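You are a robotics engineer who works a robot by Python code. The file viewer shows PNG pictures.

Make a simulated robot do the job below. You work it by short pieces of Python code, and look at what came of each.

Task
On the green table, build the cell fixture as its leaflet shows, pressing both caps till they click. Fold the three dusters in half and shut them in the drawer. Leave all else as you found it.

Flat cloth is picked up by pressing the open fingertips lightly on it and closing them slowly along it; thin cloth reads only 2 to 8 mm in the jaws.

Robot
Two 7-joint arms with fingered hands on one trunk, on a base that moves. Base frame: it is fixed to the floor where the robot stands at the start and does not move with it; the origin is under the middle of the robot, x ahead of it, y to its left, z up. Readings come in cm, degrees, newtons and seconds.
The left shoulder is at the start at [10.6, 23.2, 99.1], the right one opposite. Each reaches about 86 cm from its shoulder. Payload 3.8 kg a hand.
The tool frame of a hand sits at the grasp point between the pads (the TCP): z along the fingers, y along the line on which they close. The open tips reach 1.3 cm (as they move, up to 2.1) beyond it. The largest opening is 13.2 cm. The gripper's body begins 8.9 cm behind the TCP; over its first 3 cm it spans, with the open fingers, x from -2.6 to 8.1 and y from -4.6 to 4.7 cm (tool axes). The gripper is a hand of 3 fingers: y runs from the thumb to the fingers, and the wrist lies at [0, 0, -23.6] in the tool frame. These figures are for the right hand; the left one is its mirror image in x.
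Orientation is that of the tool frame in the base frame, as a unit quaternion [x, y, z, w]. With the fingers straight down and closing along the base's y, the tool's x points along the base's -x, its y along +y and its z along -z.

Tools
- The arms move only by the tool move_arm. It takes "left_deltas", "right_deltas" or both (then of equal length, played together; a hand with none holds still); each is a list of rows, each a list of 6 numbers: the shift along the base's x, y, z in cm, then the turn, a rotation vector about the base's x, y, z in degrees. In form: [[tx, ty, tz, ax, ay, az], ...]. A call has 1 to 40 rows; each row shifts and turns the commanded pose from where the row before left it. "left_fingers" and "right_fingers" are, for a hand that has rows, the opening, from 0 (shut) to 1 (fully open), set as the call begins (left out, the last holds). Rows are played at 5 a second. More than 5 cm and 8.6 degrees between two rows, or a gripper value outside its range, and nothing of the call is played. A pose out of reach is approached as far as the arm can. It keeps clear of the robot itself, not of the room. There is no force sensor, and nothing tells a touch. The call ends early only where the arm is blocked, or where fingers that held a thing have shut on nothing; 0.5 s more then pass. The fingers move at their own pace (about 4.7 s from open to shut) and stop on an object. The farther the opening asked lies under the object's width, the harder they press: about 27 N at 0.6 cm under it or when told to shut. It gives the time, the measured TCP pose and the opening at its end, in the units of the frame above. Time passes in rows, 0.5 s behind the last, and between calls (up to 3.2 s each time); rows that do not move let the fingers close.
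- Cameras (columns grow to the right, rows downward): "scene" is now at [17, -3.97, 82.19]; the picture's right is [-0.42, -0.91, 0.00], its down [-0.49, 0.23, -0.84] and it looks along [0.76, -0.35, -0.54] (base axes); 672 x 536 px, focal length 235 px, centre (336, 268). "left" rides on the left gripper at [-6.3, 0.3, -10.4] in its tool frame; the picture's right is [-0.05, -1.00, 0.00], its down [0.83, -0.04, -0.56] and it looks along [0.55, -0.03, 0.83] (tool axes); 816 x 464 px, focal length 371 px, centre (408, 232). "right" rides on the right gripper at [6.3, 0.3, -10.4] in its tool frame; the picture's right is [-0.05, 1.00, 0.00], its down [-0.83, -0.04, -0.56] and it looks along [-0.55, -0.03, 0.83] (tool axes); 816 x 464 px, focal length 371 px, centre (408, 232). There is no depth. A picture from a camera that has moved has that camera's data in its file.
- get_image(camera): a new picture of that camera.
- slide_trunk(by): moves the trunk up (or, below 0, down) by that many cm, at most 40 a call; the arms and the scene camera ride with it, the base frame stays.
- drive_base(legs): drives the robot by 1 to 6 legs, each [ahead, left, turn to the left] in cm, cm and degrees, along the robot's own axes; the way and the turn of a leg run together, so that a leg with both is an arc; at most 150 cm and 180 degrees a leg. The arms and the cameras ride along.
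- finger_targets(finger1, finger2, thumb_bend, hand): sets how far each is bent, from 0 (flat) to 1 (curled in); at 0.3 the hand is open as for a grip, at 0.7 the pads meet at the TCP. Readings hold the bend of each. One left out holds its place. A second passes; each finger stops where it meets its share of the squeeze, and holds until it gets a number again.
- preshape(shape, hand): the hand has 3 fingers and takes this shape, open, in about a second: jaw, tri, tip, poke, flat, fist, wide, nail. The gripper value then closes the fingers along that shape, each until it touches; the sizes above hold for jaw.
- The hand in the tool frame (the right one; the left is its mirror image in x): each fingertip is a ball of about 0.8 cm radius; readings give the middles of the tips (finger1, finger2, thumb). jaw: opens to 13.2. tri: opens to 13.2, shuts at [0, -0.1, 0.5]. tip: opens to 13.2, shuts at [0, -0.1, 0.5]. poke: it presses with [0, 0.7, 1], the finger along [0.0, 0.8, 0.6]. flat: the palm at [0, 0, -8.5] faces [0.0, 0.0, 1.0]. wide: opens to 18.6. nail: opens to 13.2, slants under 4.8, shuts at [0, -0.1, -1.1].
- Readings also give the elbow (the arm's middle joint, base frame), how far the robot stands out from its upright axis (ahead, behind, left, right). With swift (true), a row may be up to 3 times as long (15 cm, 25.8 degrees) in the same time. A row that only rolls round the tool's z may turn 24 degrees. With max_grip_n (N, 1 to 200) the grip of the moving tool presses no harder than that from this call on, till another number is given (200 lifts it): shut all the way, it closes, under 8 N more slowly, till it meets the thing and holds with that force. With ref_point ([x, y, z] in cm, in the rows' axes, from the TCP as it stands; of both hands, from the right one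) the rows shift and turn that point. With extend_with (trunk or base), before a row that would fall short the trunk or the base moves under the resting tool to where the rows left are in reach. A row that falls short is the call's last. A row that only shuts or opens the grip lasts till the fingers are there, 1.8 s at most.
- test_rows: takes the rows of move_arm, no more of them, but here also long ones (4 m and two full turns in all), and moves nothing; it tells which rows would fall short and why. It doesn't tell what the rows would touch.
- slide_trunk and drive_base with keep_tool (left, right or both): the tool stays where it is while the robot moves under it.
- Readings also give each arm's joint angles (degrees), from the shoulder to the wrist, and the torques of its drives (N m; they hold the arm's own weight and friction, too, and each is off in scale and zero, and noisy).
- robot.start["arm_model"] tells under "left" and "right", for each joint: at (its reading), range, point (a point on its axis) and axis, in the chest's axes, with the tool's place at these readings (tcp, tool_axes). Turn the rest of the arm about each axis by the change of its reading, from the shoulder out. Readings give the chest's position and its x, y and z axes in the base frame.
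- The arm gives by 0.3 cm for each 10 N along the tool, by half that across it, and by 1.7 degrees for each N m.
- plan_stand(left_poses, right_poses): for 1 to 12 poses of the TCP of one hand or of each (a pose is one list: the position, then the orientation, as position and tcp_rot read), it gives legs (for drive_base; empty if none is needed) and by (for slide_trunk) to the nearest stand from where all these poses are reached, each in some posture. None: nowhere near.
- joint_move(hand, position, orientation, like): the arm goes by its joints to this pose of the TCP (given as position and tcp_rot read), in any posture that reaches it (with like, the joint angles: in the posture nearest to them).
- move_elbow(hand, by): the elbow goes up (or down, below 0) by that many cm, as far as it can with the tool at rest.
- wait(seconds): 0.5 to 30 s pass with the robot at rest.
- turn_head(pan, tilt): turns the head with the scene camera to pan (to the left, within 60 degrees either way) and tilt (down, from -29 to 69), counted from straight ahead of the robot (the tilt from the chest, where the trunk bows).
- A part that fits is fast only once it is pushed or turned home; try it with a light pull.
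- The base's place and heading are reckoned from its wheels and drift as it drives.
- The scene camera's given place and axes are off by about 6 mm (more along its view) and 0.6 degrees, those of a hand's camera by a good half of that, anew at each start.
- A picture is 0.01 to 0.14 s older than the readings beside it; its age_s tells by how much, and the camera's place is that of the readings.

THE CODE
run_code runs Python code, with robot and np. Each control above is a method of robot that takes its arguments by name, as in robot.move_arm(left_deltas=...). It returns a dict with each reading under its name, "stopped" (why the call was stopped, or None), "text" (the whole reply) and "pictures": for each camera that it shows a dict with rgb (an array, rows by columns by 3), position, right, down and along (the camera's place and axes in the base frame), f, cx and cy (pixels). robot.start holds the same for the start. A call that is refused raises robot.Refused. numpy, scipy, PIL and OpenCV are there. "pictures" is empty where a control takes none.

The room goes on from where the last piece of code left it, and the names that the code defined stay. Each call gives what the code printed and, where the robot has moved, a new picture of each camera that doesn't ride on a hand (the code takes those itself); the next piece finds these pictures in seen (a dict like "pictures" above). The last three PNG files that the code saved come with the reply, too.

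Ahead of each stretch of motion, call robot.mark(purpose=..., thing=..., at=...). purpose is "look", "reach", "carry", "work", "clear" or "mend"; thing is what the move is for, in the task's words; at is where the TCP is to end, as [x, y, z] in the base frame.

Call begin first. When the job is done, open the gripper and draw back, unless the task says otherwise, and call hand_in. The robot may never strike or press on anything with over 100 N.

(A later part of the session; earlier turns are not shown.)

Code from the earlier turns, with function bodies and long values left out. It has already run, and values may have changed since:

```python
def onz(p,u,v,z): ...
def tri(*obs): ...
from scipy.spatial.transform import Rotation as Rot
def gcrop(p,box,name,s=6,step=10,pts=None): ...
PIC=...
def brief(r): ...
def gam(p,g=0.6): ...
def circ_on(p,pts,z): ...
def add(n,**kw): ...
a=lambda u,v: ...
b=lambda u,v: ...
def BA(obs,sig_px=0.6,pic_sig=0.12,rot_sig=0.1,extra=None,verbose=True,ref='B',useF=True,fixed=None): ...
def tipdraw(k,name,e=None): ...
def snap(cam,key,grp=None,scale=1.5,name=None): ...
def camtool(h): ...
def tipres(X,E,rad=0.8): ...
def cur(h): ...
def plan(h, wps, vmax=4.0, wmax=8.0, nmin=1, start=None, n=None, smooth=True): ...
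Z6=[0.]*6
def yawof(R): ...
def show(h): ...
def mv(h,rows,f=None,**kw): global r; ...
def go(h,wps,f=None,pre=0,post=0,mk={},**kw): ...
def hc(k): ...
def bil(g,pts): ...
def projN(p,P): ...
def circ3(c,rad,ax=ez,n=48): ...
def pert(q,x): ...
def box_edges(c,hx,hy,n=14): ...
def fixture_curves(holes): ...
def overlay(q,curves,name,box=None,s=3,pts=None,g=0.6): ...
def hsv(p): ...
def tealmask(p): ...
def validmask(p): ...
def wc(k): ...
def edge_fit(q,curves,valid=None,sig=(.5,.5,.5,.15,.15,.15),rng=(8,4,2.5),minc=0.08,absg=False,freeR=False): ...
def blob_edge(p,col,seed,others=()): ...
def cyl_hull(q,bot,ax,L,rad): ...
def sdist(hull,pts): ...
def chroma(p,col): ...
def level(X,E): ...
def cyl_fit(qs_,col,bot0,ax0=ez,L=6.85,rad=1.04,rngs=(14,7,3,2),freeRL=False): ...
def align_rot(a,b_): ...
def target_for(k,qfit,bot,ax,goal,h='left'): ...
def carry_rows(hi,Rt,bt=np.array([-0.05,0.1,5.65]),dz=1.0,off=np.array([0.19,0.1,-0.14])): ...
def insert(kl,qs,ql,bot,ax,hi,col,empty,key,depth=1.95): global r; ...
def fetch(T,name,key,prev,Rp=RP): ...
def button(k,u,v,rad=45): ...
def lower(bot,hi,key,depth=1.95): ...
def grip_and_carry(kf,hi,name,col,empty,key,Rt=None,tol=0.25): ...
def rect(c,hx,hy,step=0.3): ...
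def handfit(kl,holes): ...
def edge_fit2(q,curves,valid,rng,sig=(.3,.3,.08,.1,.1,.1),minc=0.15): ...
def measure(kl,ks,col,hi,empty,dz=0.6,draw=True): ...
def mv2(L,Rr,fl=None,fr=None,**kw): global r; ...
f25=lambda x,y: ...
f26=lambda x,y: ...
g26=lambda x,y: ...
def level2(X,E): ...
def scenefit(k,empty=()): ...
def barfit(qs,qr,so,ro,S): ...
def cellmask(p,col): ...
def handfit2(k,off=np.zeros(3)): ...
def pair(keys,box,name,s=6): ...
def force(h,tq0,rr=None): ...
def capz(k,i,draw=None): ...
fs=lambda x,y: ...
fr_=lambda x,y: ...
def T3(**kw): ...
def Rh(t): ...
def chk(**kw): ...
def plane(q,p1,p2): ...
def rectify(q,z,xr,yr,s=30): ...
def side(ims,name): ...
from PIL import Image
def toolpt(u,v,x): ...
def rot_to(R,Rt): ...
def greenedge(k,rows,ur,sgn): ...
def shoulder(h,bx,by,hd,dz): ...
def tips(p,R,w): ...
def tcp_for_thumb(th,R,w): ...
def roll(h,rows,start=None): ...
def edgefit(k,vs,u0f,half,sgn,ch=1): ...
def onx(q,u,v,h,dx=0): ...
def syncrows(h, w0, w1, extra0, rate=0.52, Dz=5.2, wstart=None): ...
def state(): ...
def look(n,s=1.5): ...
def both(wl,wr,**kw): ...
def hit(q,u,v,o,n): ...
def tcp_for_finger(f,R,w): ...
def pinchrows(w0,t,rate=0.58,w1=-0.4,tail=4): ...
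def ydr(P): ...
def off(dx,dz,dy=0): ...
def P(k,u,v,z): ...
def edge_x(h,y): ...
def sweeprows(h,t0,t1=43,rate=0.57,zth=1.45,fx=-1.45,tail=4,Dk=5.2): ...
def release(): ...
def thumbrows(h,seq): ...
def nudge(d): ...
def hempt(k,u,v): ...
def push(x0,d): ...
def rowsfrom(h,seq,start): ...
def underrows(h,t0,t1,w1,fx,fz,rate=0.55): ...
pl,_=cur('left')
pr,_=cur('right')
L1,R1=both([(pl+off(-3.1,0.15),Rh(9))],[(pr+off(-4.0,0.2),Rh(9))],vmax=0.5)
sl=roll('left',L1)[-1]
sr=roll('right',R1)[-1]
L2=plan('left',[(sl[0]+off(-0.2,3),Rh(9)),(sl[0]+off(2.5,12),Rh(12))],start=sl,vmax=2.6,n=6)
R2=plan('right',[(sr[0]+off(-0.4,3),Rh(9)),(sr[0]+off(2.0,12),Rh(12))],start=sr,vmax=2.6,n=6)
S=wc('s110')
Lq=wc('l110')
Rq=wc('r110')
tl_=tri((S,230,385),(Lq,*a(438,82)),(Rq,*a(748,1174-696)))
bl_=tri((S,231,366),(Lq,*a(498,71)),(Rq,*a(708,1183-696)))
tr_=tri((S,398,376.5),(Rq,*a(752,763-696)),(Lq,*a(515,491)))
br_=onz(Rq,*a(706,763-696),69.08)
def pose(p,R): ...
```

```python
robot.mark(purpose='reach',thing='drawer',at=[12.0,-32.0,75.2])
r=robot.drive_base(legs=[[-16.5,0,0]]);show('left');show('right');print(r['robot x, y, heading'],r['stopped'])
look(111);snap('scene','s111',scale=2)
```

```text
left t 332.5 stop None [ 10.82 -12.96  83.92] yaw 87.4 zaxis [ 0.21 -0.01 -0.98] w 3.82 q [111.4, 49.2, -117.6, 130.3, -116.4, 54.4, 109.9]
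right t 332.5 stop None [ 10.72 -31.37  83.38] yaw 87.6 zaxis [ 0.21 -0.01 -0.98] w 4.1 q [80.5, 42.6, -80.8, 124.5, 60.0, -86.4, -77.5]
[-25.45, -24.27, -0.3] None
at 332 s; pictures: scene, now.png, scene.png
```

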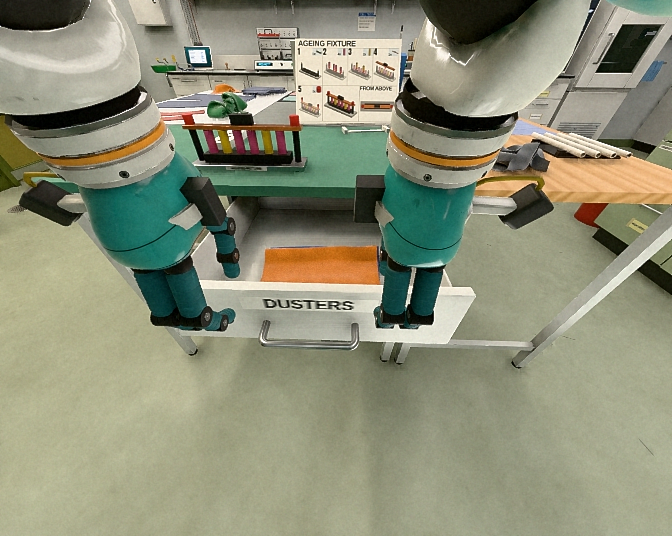

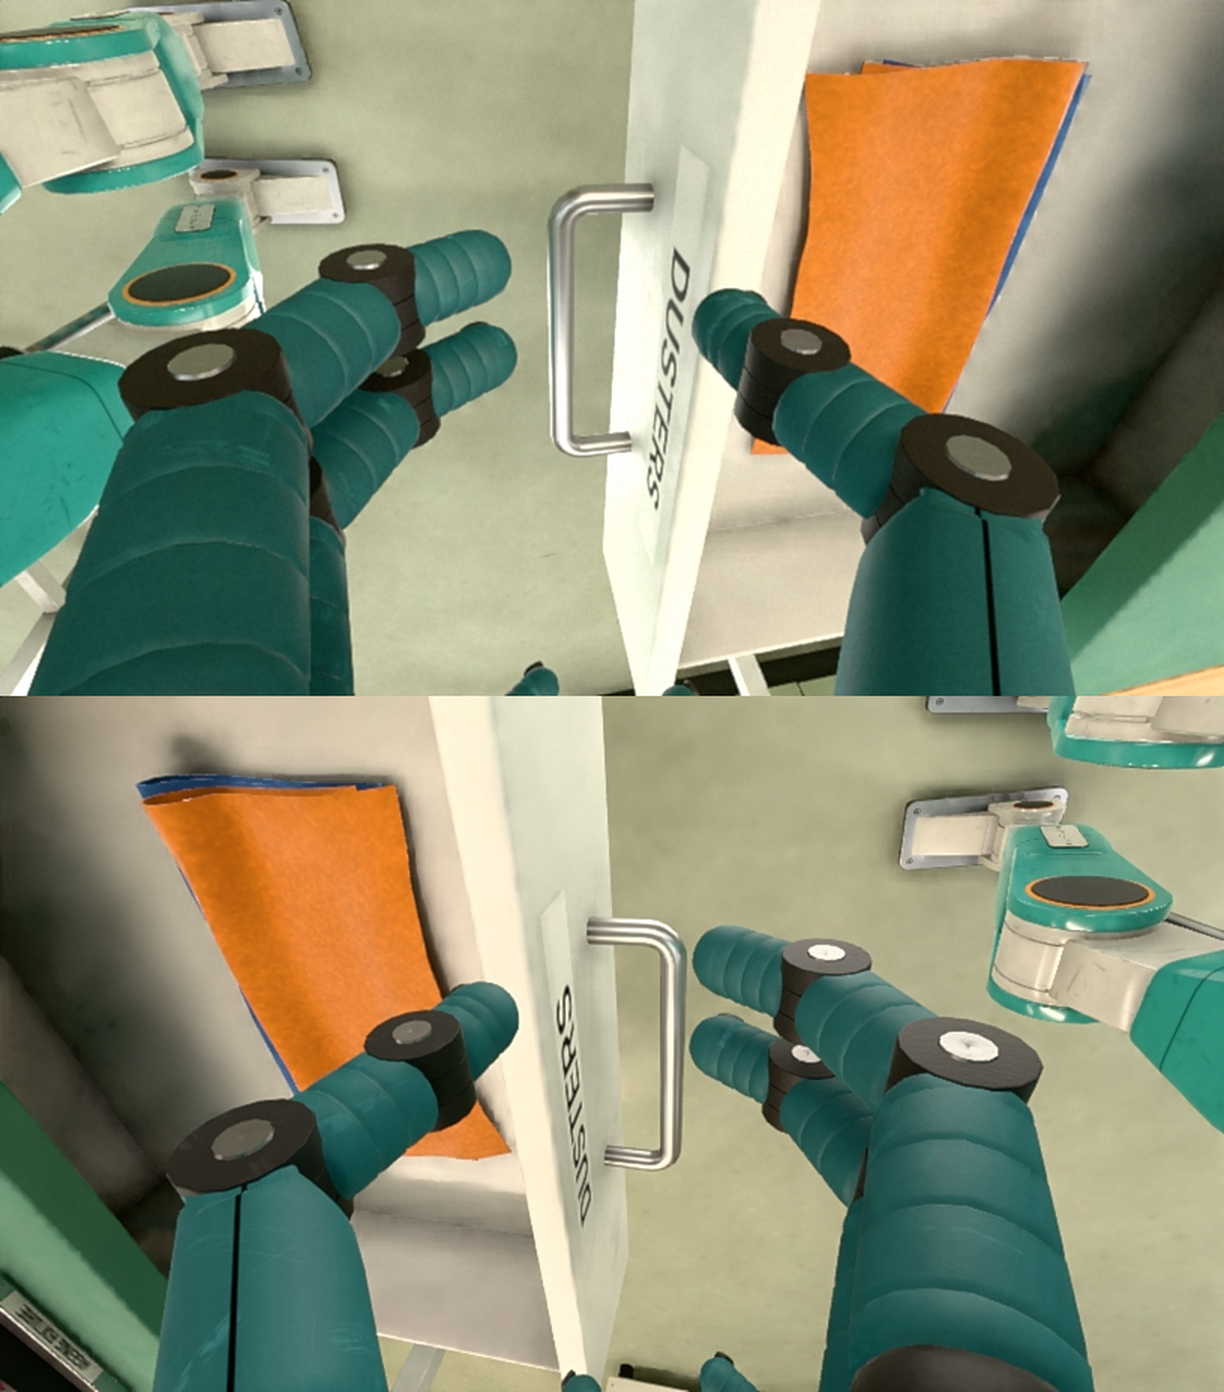

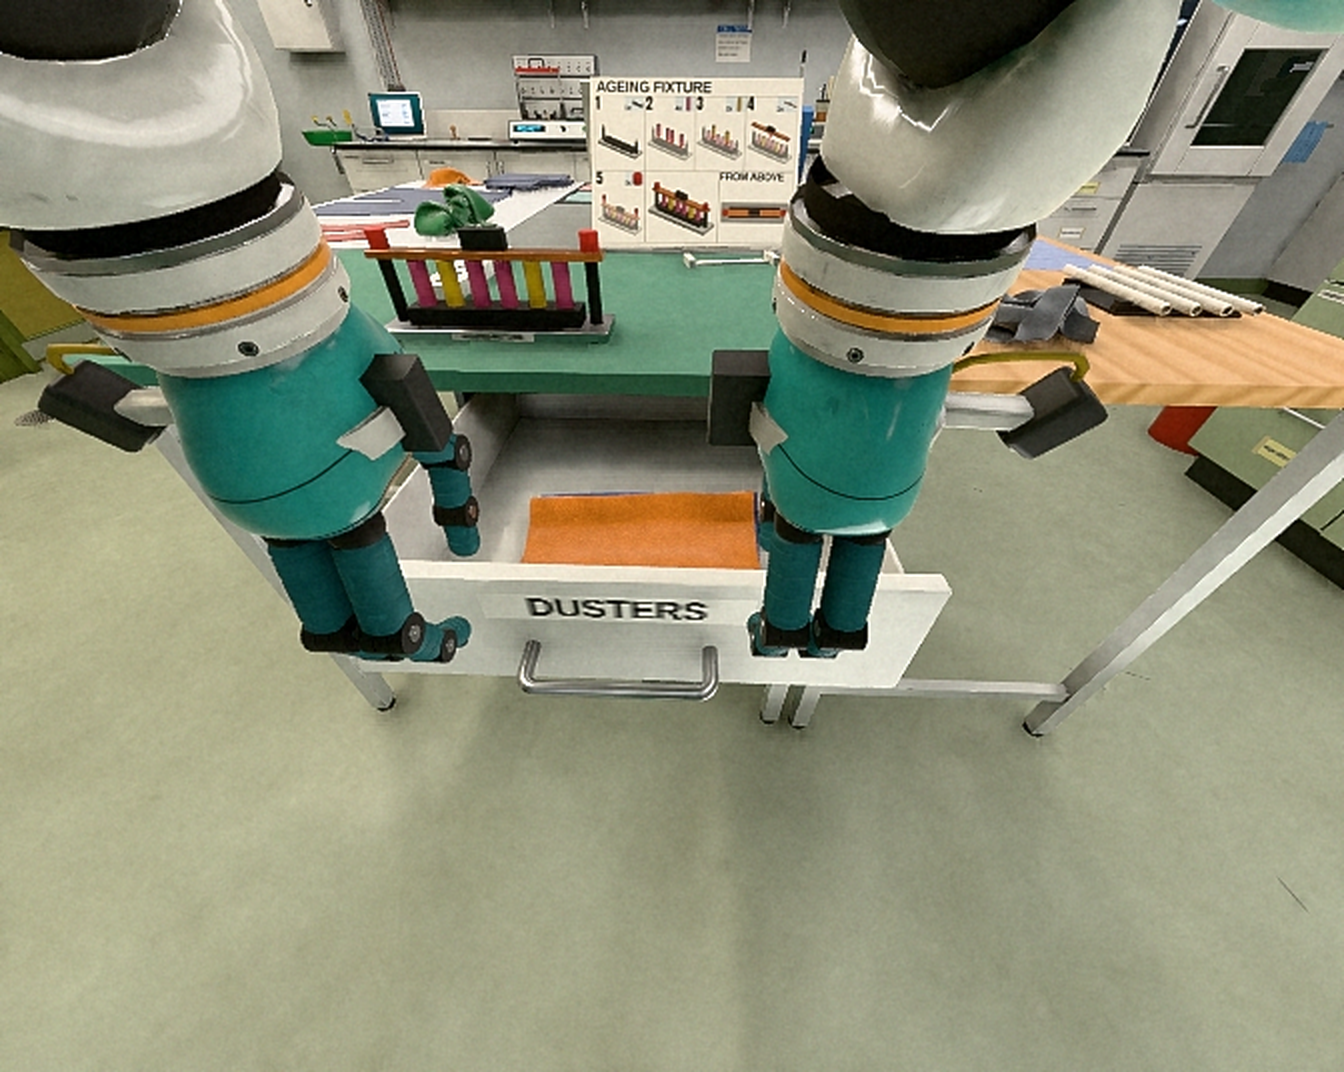

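```python
print('panel front',[P('r111',u,v,78.5) for u,v in [(490,705),(520,940),(572,1340)]],[P('l111',u,v,78.9) for u,v in [(757,10),(715,250),(660,600)]])
S=wc('s111');print('scene: panel',[onz(S,*b(u,v),78.7).round(1) for u,v in [(500,579),(740,584),(952,590)]],'edge',[onz(S,*b(u,v),81.8).round(1) for u,v in [(450,372),(700,376),(1000,382)]])
xf=float(np.interp(-31.5,*np.array([P('r111',u,v,78.5)[[1,0]] for u,v in [(490,705),(520,940),(572,1340)]]).T));print(xf)
y0=-31.6
def onpath(x,z=75.2): return [x,y0-0.0366*(x-13),z]
A=plan('right',[([9.6,-31.5,79.5],Rh(30)),(onpath(xf-3.6,75.5),Rh(44))],vmax=1.6,wmax=5)
sA=roll('right',A)[-1]
Bp=plan('right',[(onpath(xf-1.9),Rh(46))],start=sA,vmax=0.9,n=2)
sB=roll('right',A+Bp)[-1]
n=18;w=np.r_[0.4,0.7,np.ones(n-5),0.75,0.5,0.3];w/=w.sum()
dist=25.6;rot=np.degrees(Rot.from_matrix(Rh(60)@Rh(46).T).as_rotvec())
C=[list(map(float,np.r_[dist*k*np.array([0.9993,-0.0366,0]),rot*k])) for k in w]
print(len(A),len(Bp),len(C));chk(right_deltas=A+Bp+C)
print([tuple(map(float,pp.round(1))) for pp,RR in roll('right',A+Bp)])
```

```text
panel front [array([ 14.23, -37.56,  78.5 ]), array([ 14.63, -31.26,  78.5 ]), array([16.11, -7.53, 78.5 ])] [array([15.5 , -7.22, 78.9 ]), array([ 15.11, -13.5 ,  78.9 ]), array([ 14.31, -31.78,  78.9 ])]
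scene: panel [array([ 15.6, -13.4,  78.7]), array([ 15. , -30. ,  78.7]), array([ 14.3, -44.5,  78.7])] edge [array([43.3, -1.7, 81.8]), array([ 42.2, -28.7,  81.8]), array([ 40.6, -60.5,  81.8])]
14.614761904761906
8 2 18
[(10.4, -31.4, 82.9), (9.9, -31.4, 82.0), (9.7, -31.5, 80.9), (9.6, -31.5, 79.8), (9.7, -31.5, 78.5), (10.2, -31.5, 77.1), (10.7, -31.5, 76.0), (11.0, -31.5, 75.5), (12.1, -31.6, 75.3), (12.7, -31.6, 75.2)]
at 332 s; pictures: scene
```

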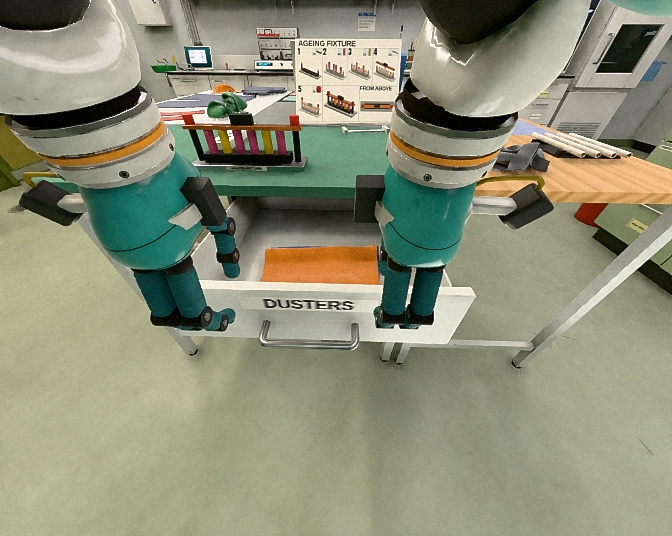

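```python
print(cur('right')); print(cur('left'))
print(np.round(np.array(A),2)); print(np.round(np.array(Bp),2)); print(np.round(np.array(C),2))
snap('scene','s_end0',scale=2)
```

```text
(array([ 10.72, -31.37,  83.38]), array([[-0.04, -0.98,  0.21],
       [-1.  ,  0.04, -0.01],
       [ 0.  , -0.21, -0.98]]))
(array([ 10.82, -12.96,  83.92]), array([[-0.05, -0.98,  0.21],
       [-1.  ,  0.04, -0.01],
       [ 0.  , -0.21, -0.98]]))
[[-0.34 -0.02 -0.44 -0.09 -2.42  0.05]
 [-0.46 -0.04 -0.97 -0.17 -4.84  0.1 ]
 [-0.24 -0.04 -1.07 -0.17 -4.84  0.1 ]
 [-0.08 -0.02 -1.15 -0.17 -4.84  0.1 ]
 [ 0.13 -0.01 -1.24 -0.18 -4.84  0.02]
 [ 0.47 -0.01 -1.37 -0.18 -4.84  0.  ]
 [ 0.53 -0.   -1.1  -0.13 -3.63 -0.  ]
 [ 0.28 -0.   -0.53 -0.06 -1.69  0.  ]]
[[ 1.06 -0.04 -0.19 -0.05 -1.25 -0.  ]
 [ 0.64 -0.02 -0.11 -0.03 -0.75  0.  ]]
[[ 0.65 -0.02  0.   -0.01 -0.36 -0.  ]
 [ 1.14 -0.04  0.   -0.02 -0.63 -0.  ]
 [ 1.63 -0.06  0.   -0.03 -0.89 -0.  ]
 [ 1.63 -0.06  0.   -0.03 -0.89 -0.  ]
 [ 1.63 -0.06  0.   -0.03 -0.89 -0.  ]
 [ 1.63 -0.06  0.   -0.03 -0.89 -0.  ]
 [ 1.63 -0.06  0.   -0.03 -0.89 -0.  ]
 [ 1.63 -0.06  0.   -0.03 -0.89 -0.  ]
 [ 1.63 -0.06  0.   -0.03 -0.89 -0.  ]
 [ 1.63 -0.06  0.   -0.03 -0.89 -0.  ]
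 [ 1.63 -0.06  0.   -0.03 -0.89 -0.  ]
 [ 1.63 -0.06  0.   -0.03 -0.89 -0.  ]
 [ 1.63 -0.06  0.   -0.03 -0.89 -0.  ]
 [ 1.63 -0.06  0.   -0.03 -0.89 -0.  ]
 [ 1.63 -0.06  0.   -0.03 -0.89 -0.  ]
 [ 1.23 -0.04  0.   -0.02 -0.67 -0.  ]
 [ 0.82 -0.03  0.   -0.02 -0.45 -0.  ]
 [ 0.49 -0.02  0.   -0.01 -0.27 -0.  ]]
at 332 s; pictures: scene.png
```

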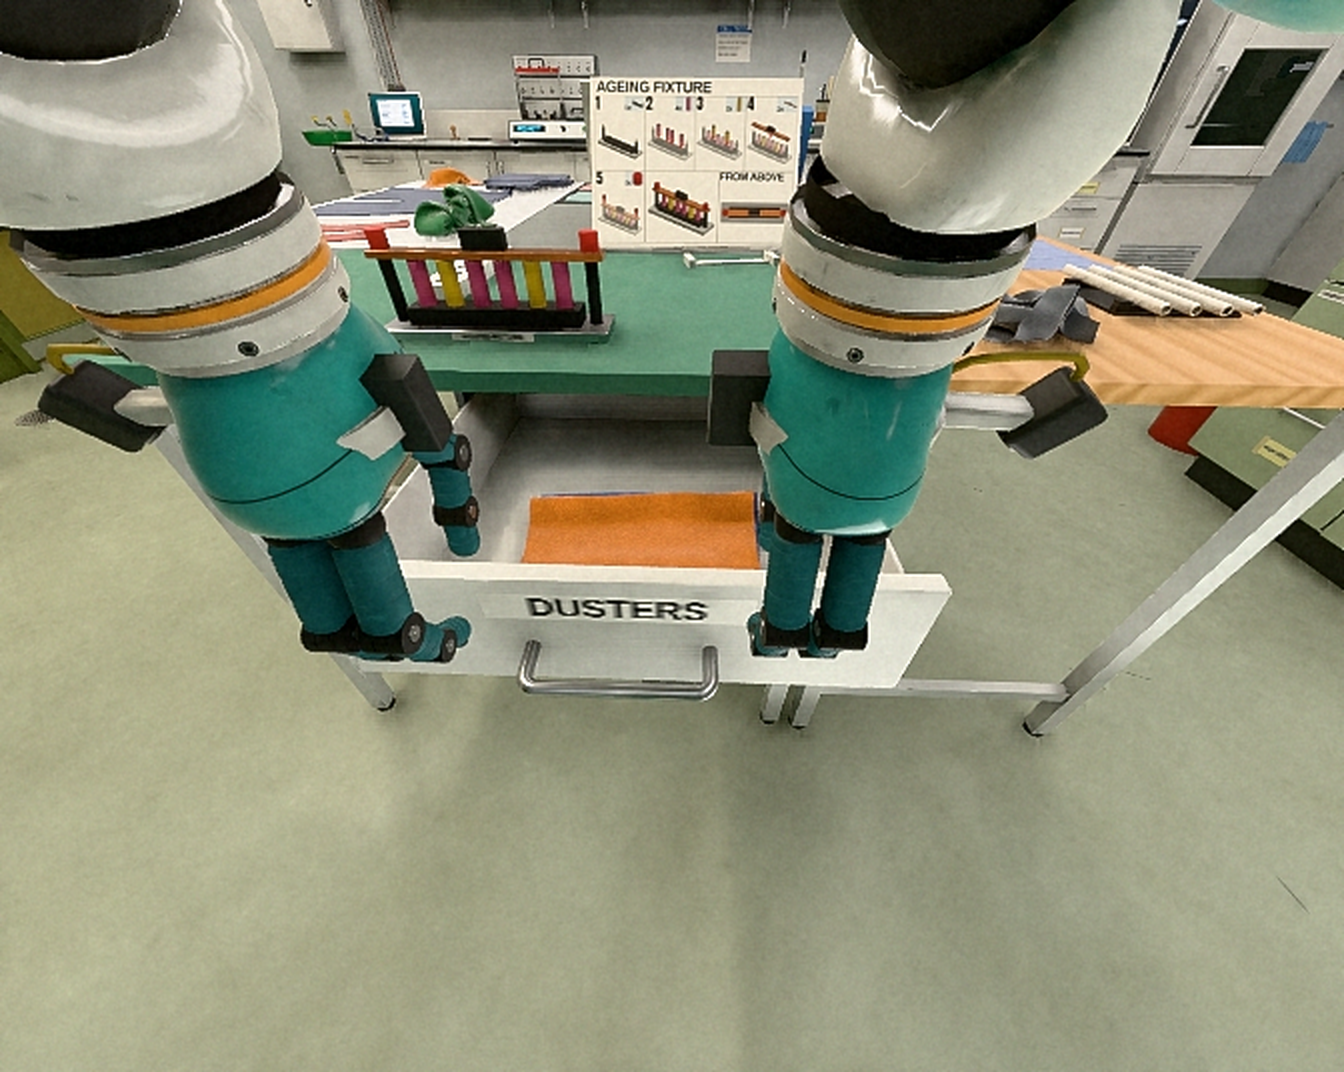

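```python
chk(right_deltas=A+Bp+C)
robot.mark(purpose='reach',thing='drawer',at=[12.7,-31.6,75.2])
mv('right',A+Bp,0,max_grip_n=200)
print(r['stopped']); print(r['text'][:1500])
look('e1')
snap('scene','s_end1',scale=2)
```

```text
right t 335.0 stop None [ 12.66 -31.54  75.21] yaw 87.7 zaxis [ 0.72 -0.03 -0.7 ] w 0.0 q [71.1, 31.4, -104.7, 121.1, 6.8, -96.3, -58.0]
None
time_s: 335.0
left_position: [10.75, -12.95, 83.97]
left_tcp_rot: [-0.687, 0.719, -0.076, 0.073]
left_grip_width: 3.82
left_shape: jaw
left_bend: [0.58, 0.58, 0.58]
left_fingertips: [[-1.21, 2.82, 0.62], [1.22, 2.69, 0.48], [-0.09, -2.86, 0.39]]
left_joint angles: [111.4, 49.2, -117.6, 130.3, -116.4, 54.4, 109.9]
left_joint torques: [8.89, 1.99, 3.6, 0.18, -0.07, 0.11, -0.04]
left_elbow: [8.41, 10.11, 126.2]
right_position: [12.66, -31.54, 75.21]
right_tcp_rot: [-0.639, 0.664, -0.28, 0.271]
right_grip_width: 0.0
right_shape: jaw
right_bend: [0.73, 0.73, 0.72]
right_fingertips: [[1.2, 0.12, 0.36], [-1.19, 0.03, 0.42], [0.02, -0.23, 0.18]]
right_joint angles: [71.1, 31.4, -104.7, 121.1, 6.8, -96.3, -58.0]
right_joint torques: [12.27, 3.04, 4.62, 3.34, -0.53, -0.27, -0.06]
right_elbow: [5.8, -56.89, 102.62]
right joints allow a turn about the tool's z of: [260.0, -170.0]
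trunk travel left (down, up): [-46.5, 1.7]
robot x, y, heading: [-25.48, -24.27, -0.3]
stands out: [42.0, 28.0, 42.0, 39.0]
chest position: [-25.55, -24.61, 116.98]
chest axes: [[0.9795, -0.0076, -0.2011], [0.0078, 1.0, 0.0], [0.2011, -0.0015, 0.9796]]
head pan, tilt: [-0.1, 42.1]
at 335 s; pictures: scene, now.png, scene.png
```

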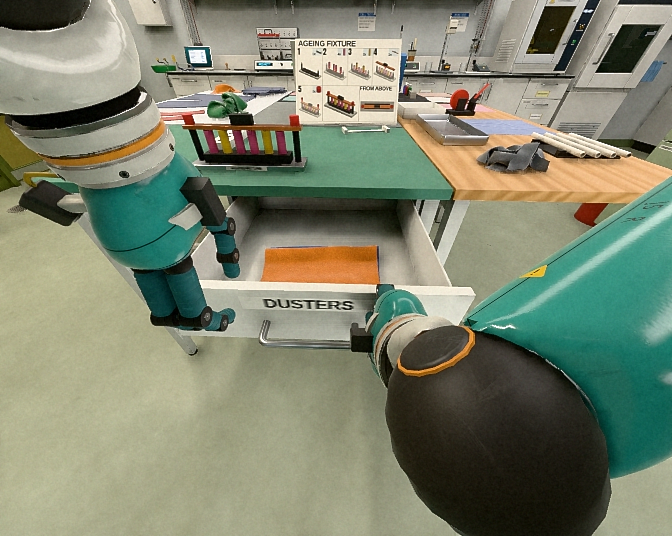

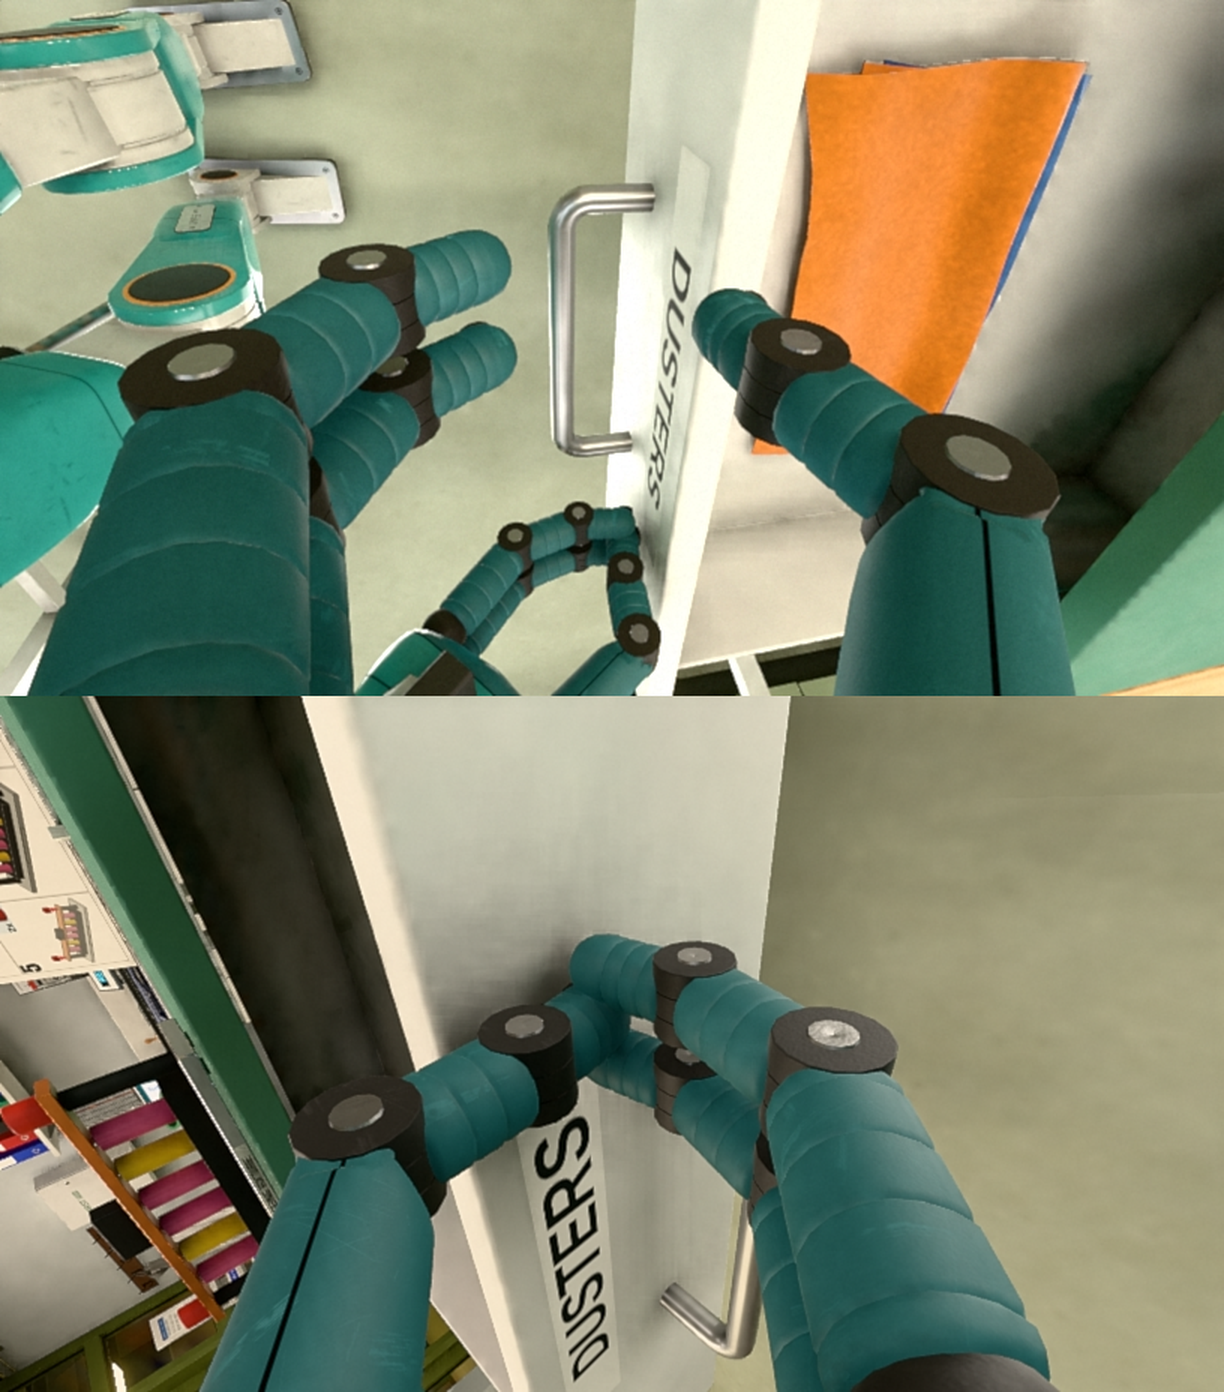

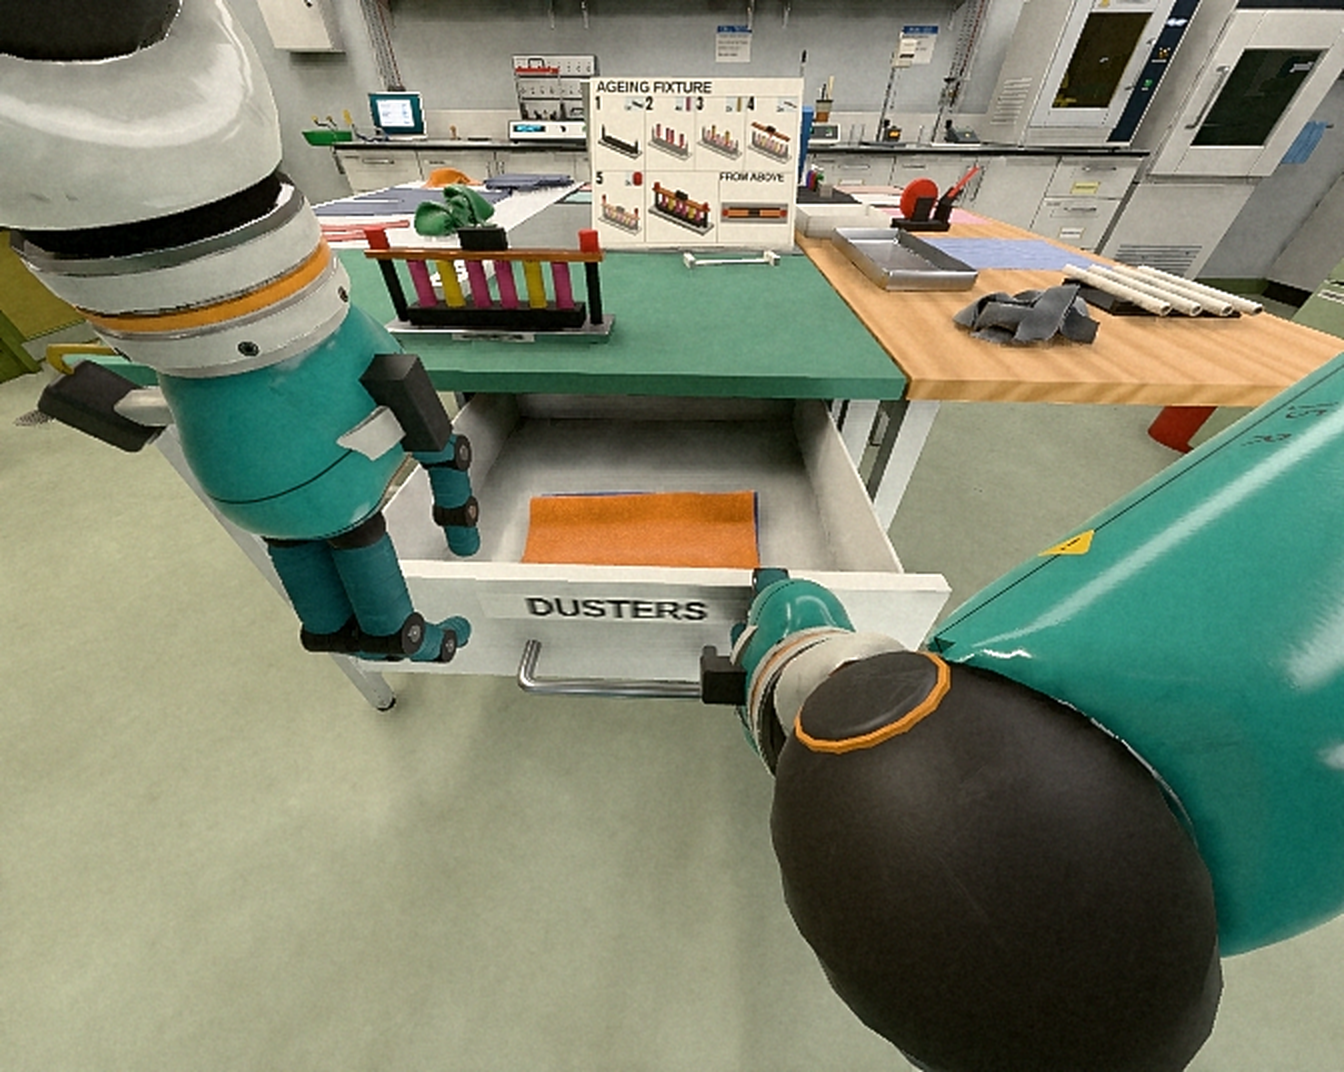

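```python
robot.mark(purpose='work',thing='drawer',at=[38.3,-32.5,75.2])
mv('right',C)
print(r['stopped']); print(r['right_joint torques'], r['right_fingertips'], r['right_bend'])
tq0=np.array(r['right_joint torques'])
look('e2')
snap('scene','s_end2',scale=2)
```

```text
right t 339.0 stop None [ 37.63 -32.52  75.04] yaw 88.1 zaxis [ 0.86 -0.03 -0.51] w 0.0 q [77.0, 27.5, -100.6, 77.0, 3.5, -61.7, -63.9]
None
[21.9, 5.14, 8.09, -1.96, -2.48, -0.7, 0.0] [[1.25, 0.38, 0.46], [-1.18, 0.38, 0.54], [0.04, -0.06, 0.09]] [0.71, 0.71, 0.72]
at 339 s; pictures: scene, now.png, scene.png
```

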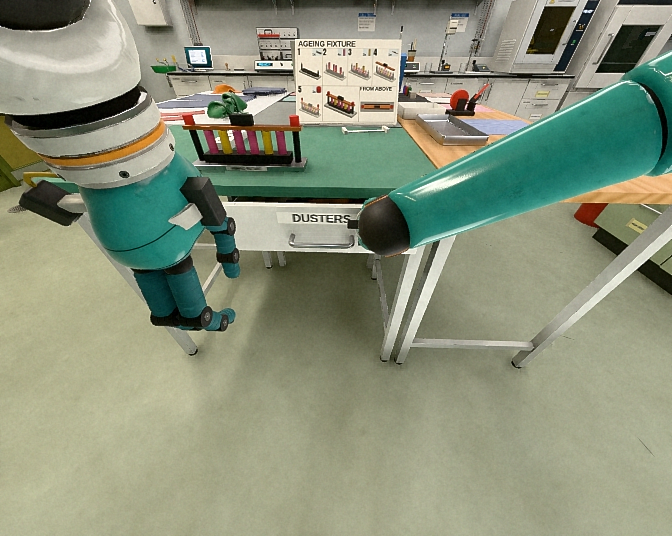

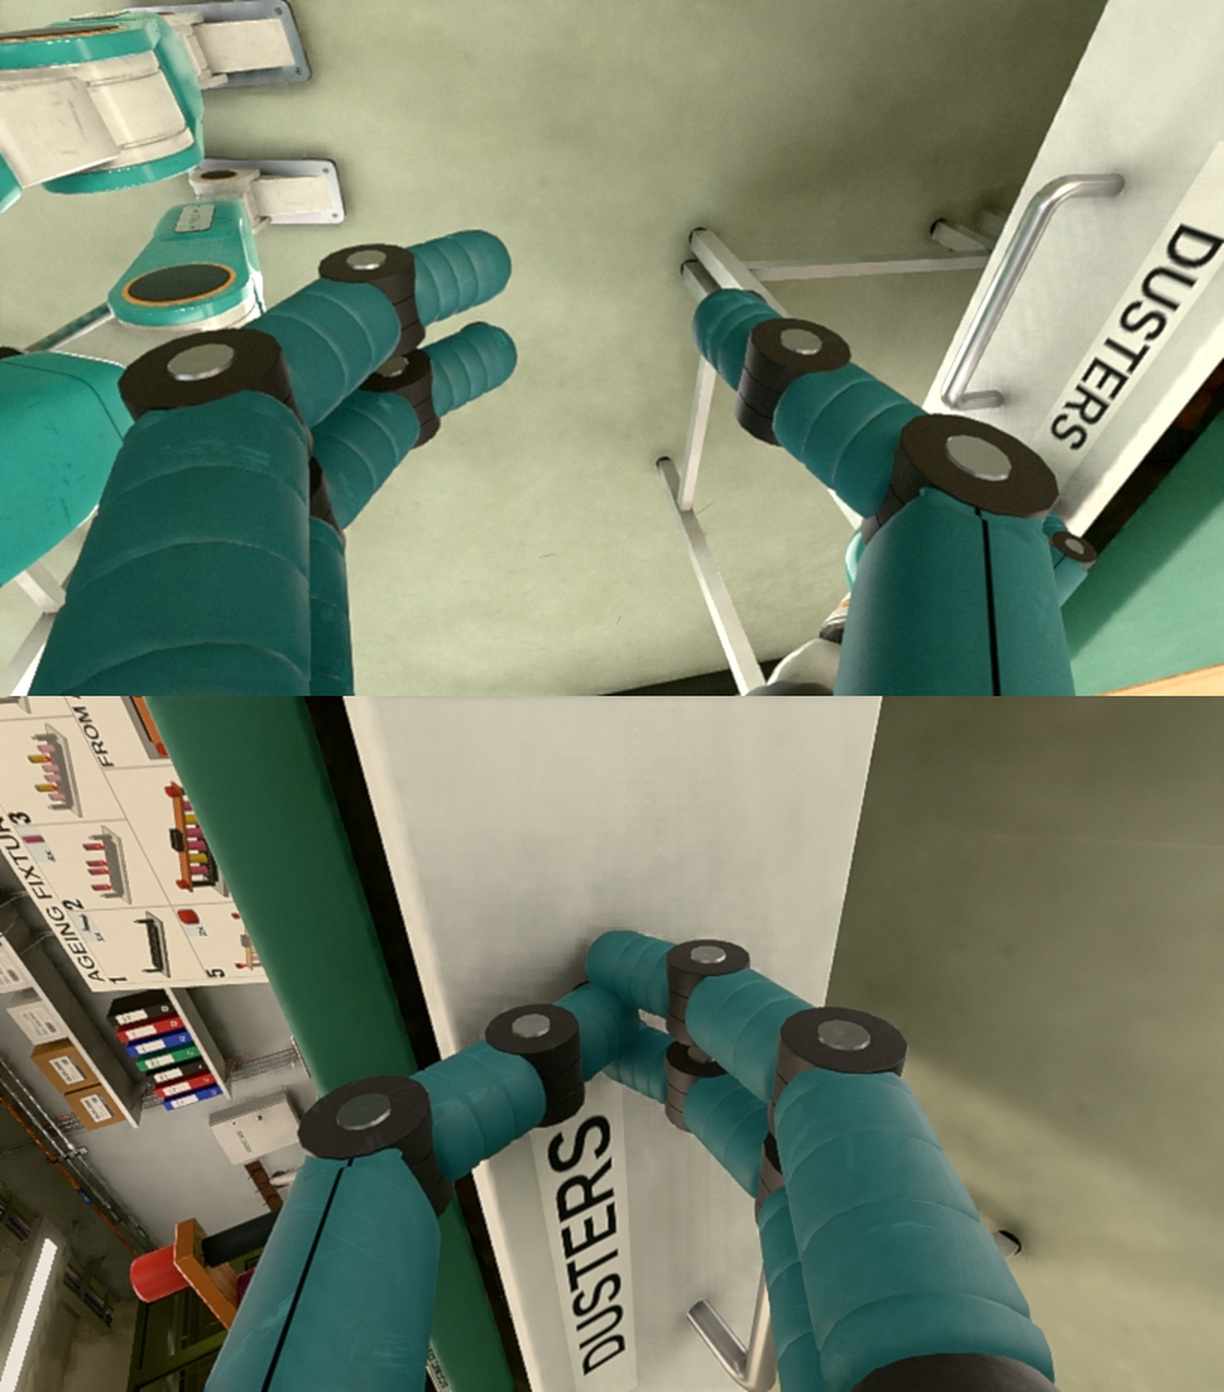

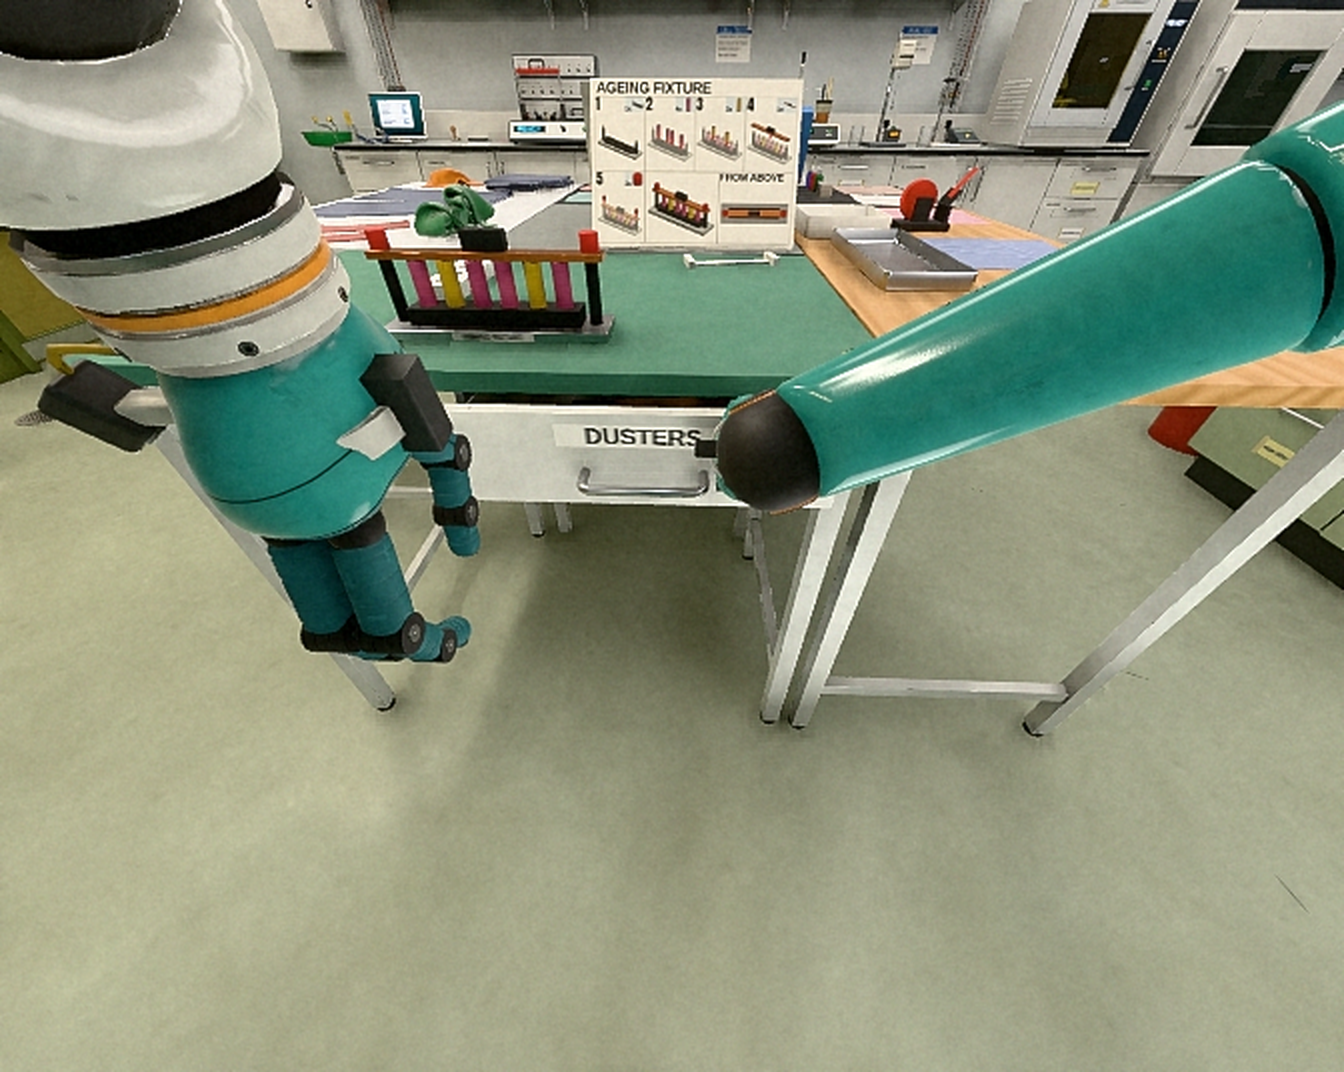

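```python
print(list(PIC.keys()))
def crop(key,box,s):
    im=Image.fromarray(PIC[key]['rgb']).crop(box); return im.resize((im.width*s,im.height*s),Image.LANCZOS)
c1=crop('s_end1',(230,270,390,370),7); c2=crop('s_end2',(230,180,390,280),7)
Image.fromarray(np.vstack([np.array(c1),np.array(c2)])).save('cmp.png')
```

```text
['s0', 's1', 'r1', 'l1', 'l2', 'r2', 's2', 'l3', 'r3', 's3', 'l4', 'l5', 'l6', 's6', 'l7', 's7', 'l8', 's8', 'l9', 's9', 'l10', 'l11', 'l12', 's12', 'l13', 's13', 'l13b', 'l14', 'l15', 's15', 'l16', 'l17', 'l18', 's18', 'l19', 'l20', 'l21', 's21', 'l22', 'l23', 'l24', 's24', 'l25', 'r25', 'l26', 'r26', 's26', 'l27', 'r27', 'l28', 'r28', 'r29', 's29', 'r30', 's30', 'r31', 's31', 'l32', 'r32', 's32', 'l33', 'r33', 's33', 'l34', 's34', 'l35', 's35', 's36_0', 'l36', 's36_1', 's37', 's38', 'l38', 's39', 'l39', 's40', 's41', 's42', 'r43', 's43', 'r44', 's44', 'r45', 's45', 's46', 's47', 's50', 'r50', 'l50', 'r51', 's51', 'r52', 's52', 'r53', 'r54', 's55', 'r55', 's56', 'r57', 's60', 'r60', 'l60', 'r61', 'l61', 's61', 'r62', 'l62', 's62', 'l63', 'r63', 'l64', 'r64', 'l65', 'r65', 'l66', 'r66', 's66', 'l67', 'r67', 's67', 'l68', 'r68', 'l69', 'r69', 'l70', 'r70', 'l71', 'r71', 'l72', 'r72', 'l73', 'r73', 'l74', 'r74', 's74', 'l75', 'r75', 's75', 'l76', 'r76', 'l77', 'r77', 'l78', 'r78', 'l79', 'r79', 's79', 'l80', 'r80', 's80', 'l81', 'r81', 's81', 'l82', 'r82', 's82', 'l83', 'r83', 'l84', 'r84', 'l85', 'r85', 's85', 'l86', 'r86', 'l87', 'r87', 'l88', 'r88', 'l89', 'r89', 's89', 'l90', 'r90', 's90', 'l91', 'r91', 's91', 'l92', 'r92', 's92', 'l93', 'r93', 's93', 'l94', 'r94', 's94', 'l95', 'r95', 'l96', 'r96', 'l97', 'r97', 'l98', 'r98', 's98', 'l99', 'r99', 'l100', 'r100', 's100', 'l101', 'r101', 's101', 'l102', 'r102', 's102', 'l103', 'r103', 's103', 'l104',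 'r104', 's104', 'l105', 'r105', 'l106', 'r106', 'l107', 'r107', 's107', 'l108', 'r108', 's108', 'l109', 'r109', 's109', 'l110', 'r110', 's110', 'l111', 'r111', 's111', 's_end0', 'le1', 're1', 's_end1', 'le2', 're2', 's_end2']
at 339 s; pictures: cmp.png
```

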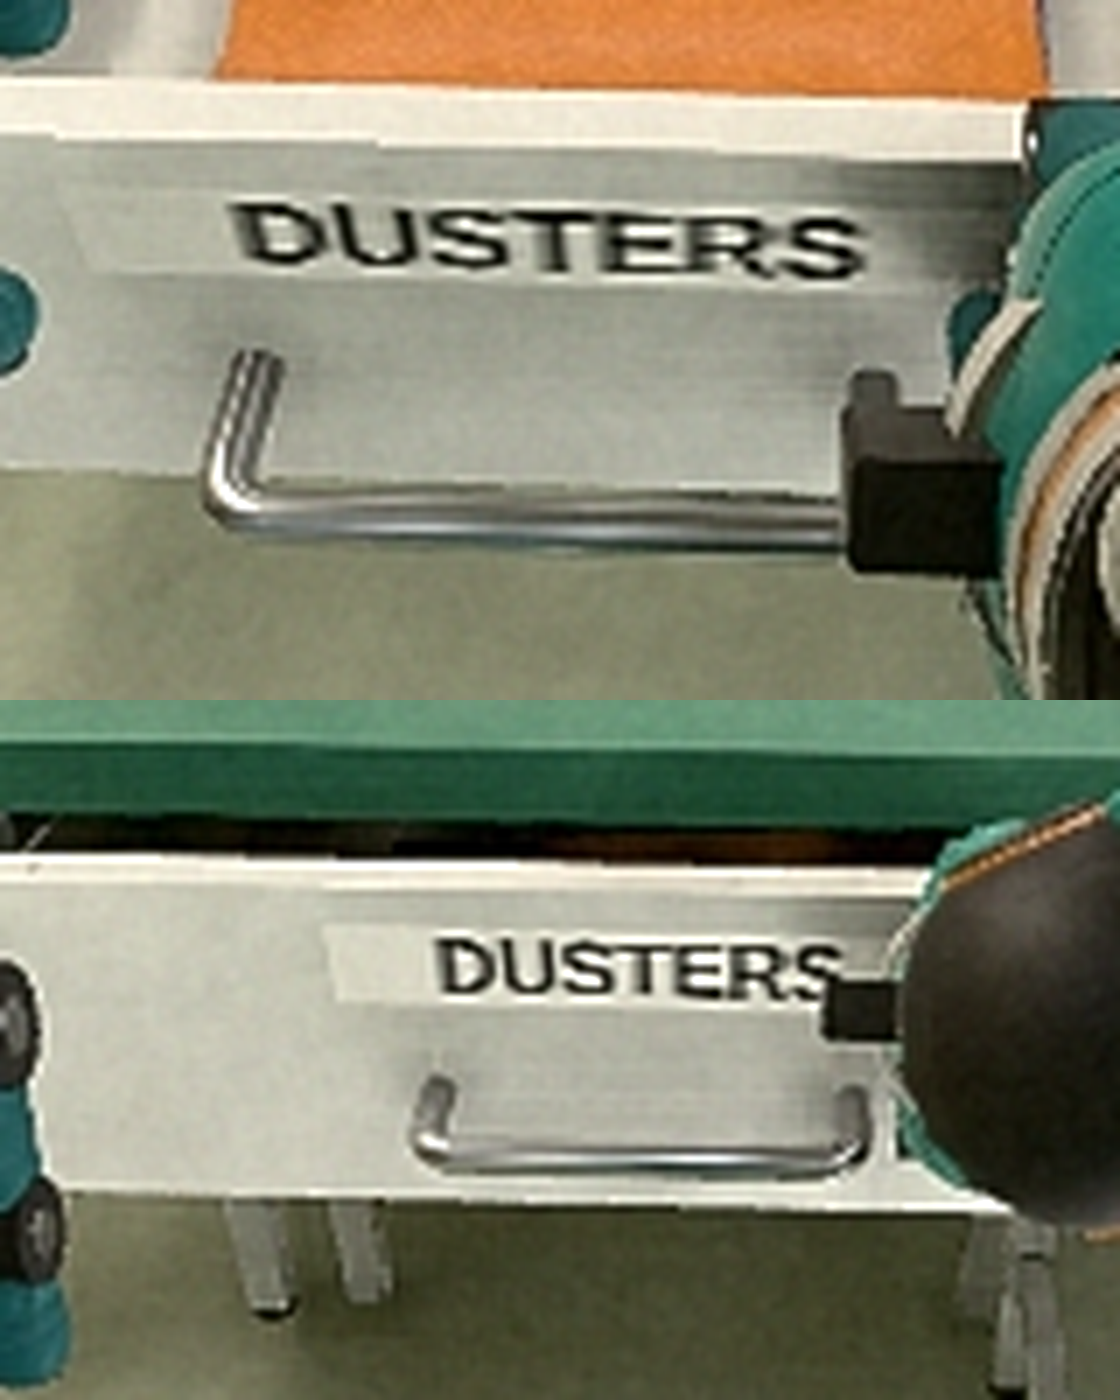

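```python
s1=PIC['s_end1']; s2=PIC['s_end2']; l1=PIC['le1']; l2=PIC['le2']; 
print(tri((s1,230+258/7,270+372/7),(l1,650/1.5,198/1.5)))
print(tri((s1,230+872/7,270+392/7),(l1,628/1.5,443/1.5)))
print(tri((s2,230+441/7,180+(1091-700)/7),(l2,1116/1.5,186/1.5)))
print(tri((s2,230+851/7,180+(1102-700)/7),(l2,996/1.5,399/1.5)))
for s,pts in ((s1,[(230+258/7,270+372/7),(230+872/7,270+392/7)]),(s2,[(230+441/7,180+(1091-700)/7),(230+851/7,180+(1102-700)/7)])):
    print([onz(s,u,v,71.2).round(2) for u,v in pts])
# right cam
print(P('re1',672,1296,71.2) if False else '')
r1=PIC['re1']; r2=PIC['re2']
print(onz(r1,672/1.5,(1297-696)/1.5,71.2), onz(r2,700/1.5,(1312-696)/1.5,71.2))
# pictures from before opening
for k in ['s46','s47','s50','s51','s52']:
    print(k, np.round(PIC[k]['position'],1), PIC[k]['rd'].get('robot x, y, heading'))
Image.fromarray(np.vstack([np.hstack([PIC['s46']['rgb'],PIC['s47']['rgb']]),np.hstack([PIC['s50']['rgb'],PIC['s51']['rgb']])])).save('old.png')
```

```text
(array([ 14.94, -14.42,  72.18]), array([0.23, 0.23]))
(array([ 14.09, -27.65,  72.7 ]), array([0.11, 0.11]))
(array([ 39.32, -15.36,  71.78]), array([0.16, 0.16]))
(array([ 37.85, -28.68,  72.29]), array([0.17, 0.17]))
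[array([ 15.87, -14.16,  71.2 ]), array([ 15.23, -27.85,  71.2 ])]
[array([ 39.89, -15.22,  71.2 ]), array([ 39.12, -28.8 ,  71.2 ])]

[ 14.99 -14.59  71.2 ] [ 39.2 -16.4  71.2]
s46 [ 48.   -6.2 102.2] [27.98, -5.79, -0.5]
s47 [ 48.   -6.1 102.2] [27.98, -5.79, -0.5]
s50 [ 18.1   4.3 101.5] [-0.28, 8.95, -0.9]
s51 [ 18.1   4.3 101.6] [-0.28, 8.95, -0.9]
s52 [ 18.1   4.3 101.5] [-0.28, 8.95, -0.9]
at 339 s; pictures: old.png
```

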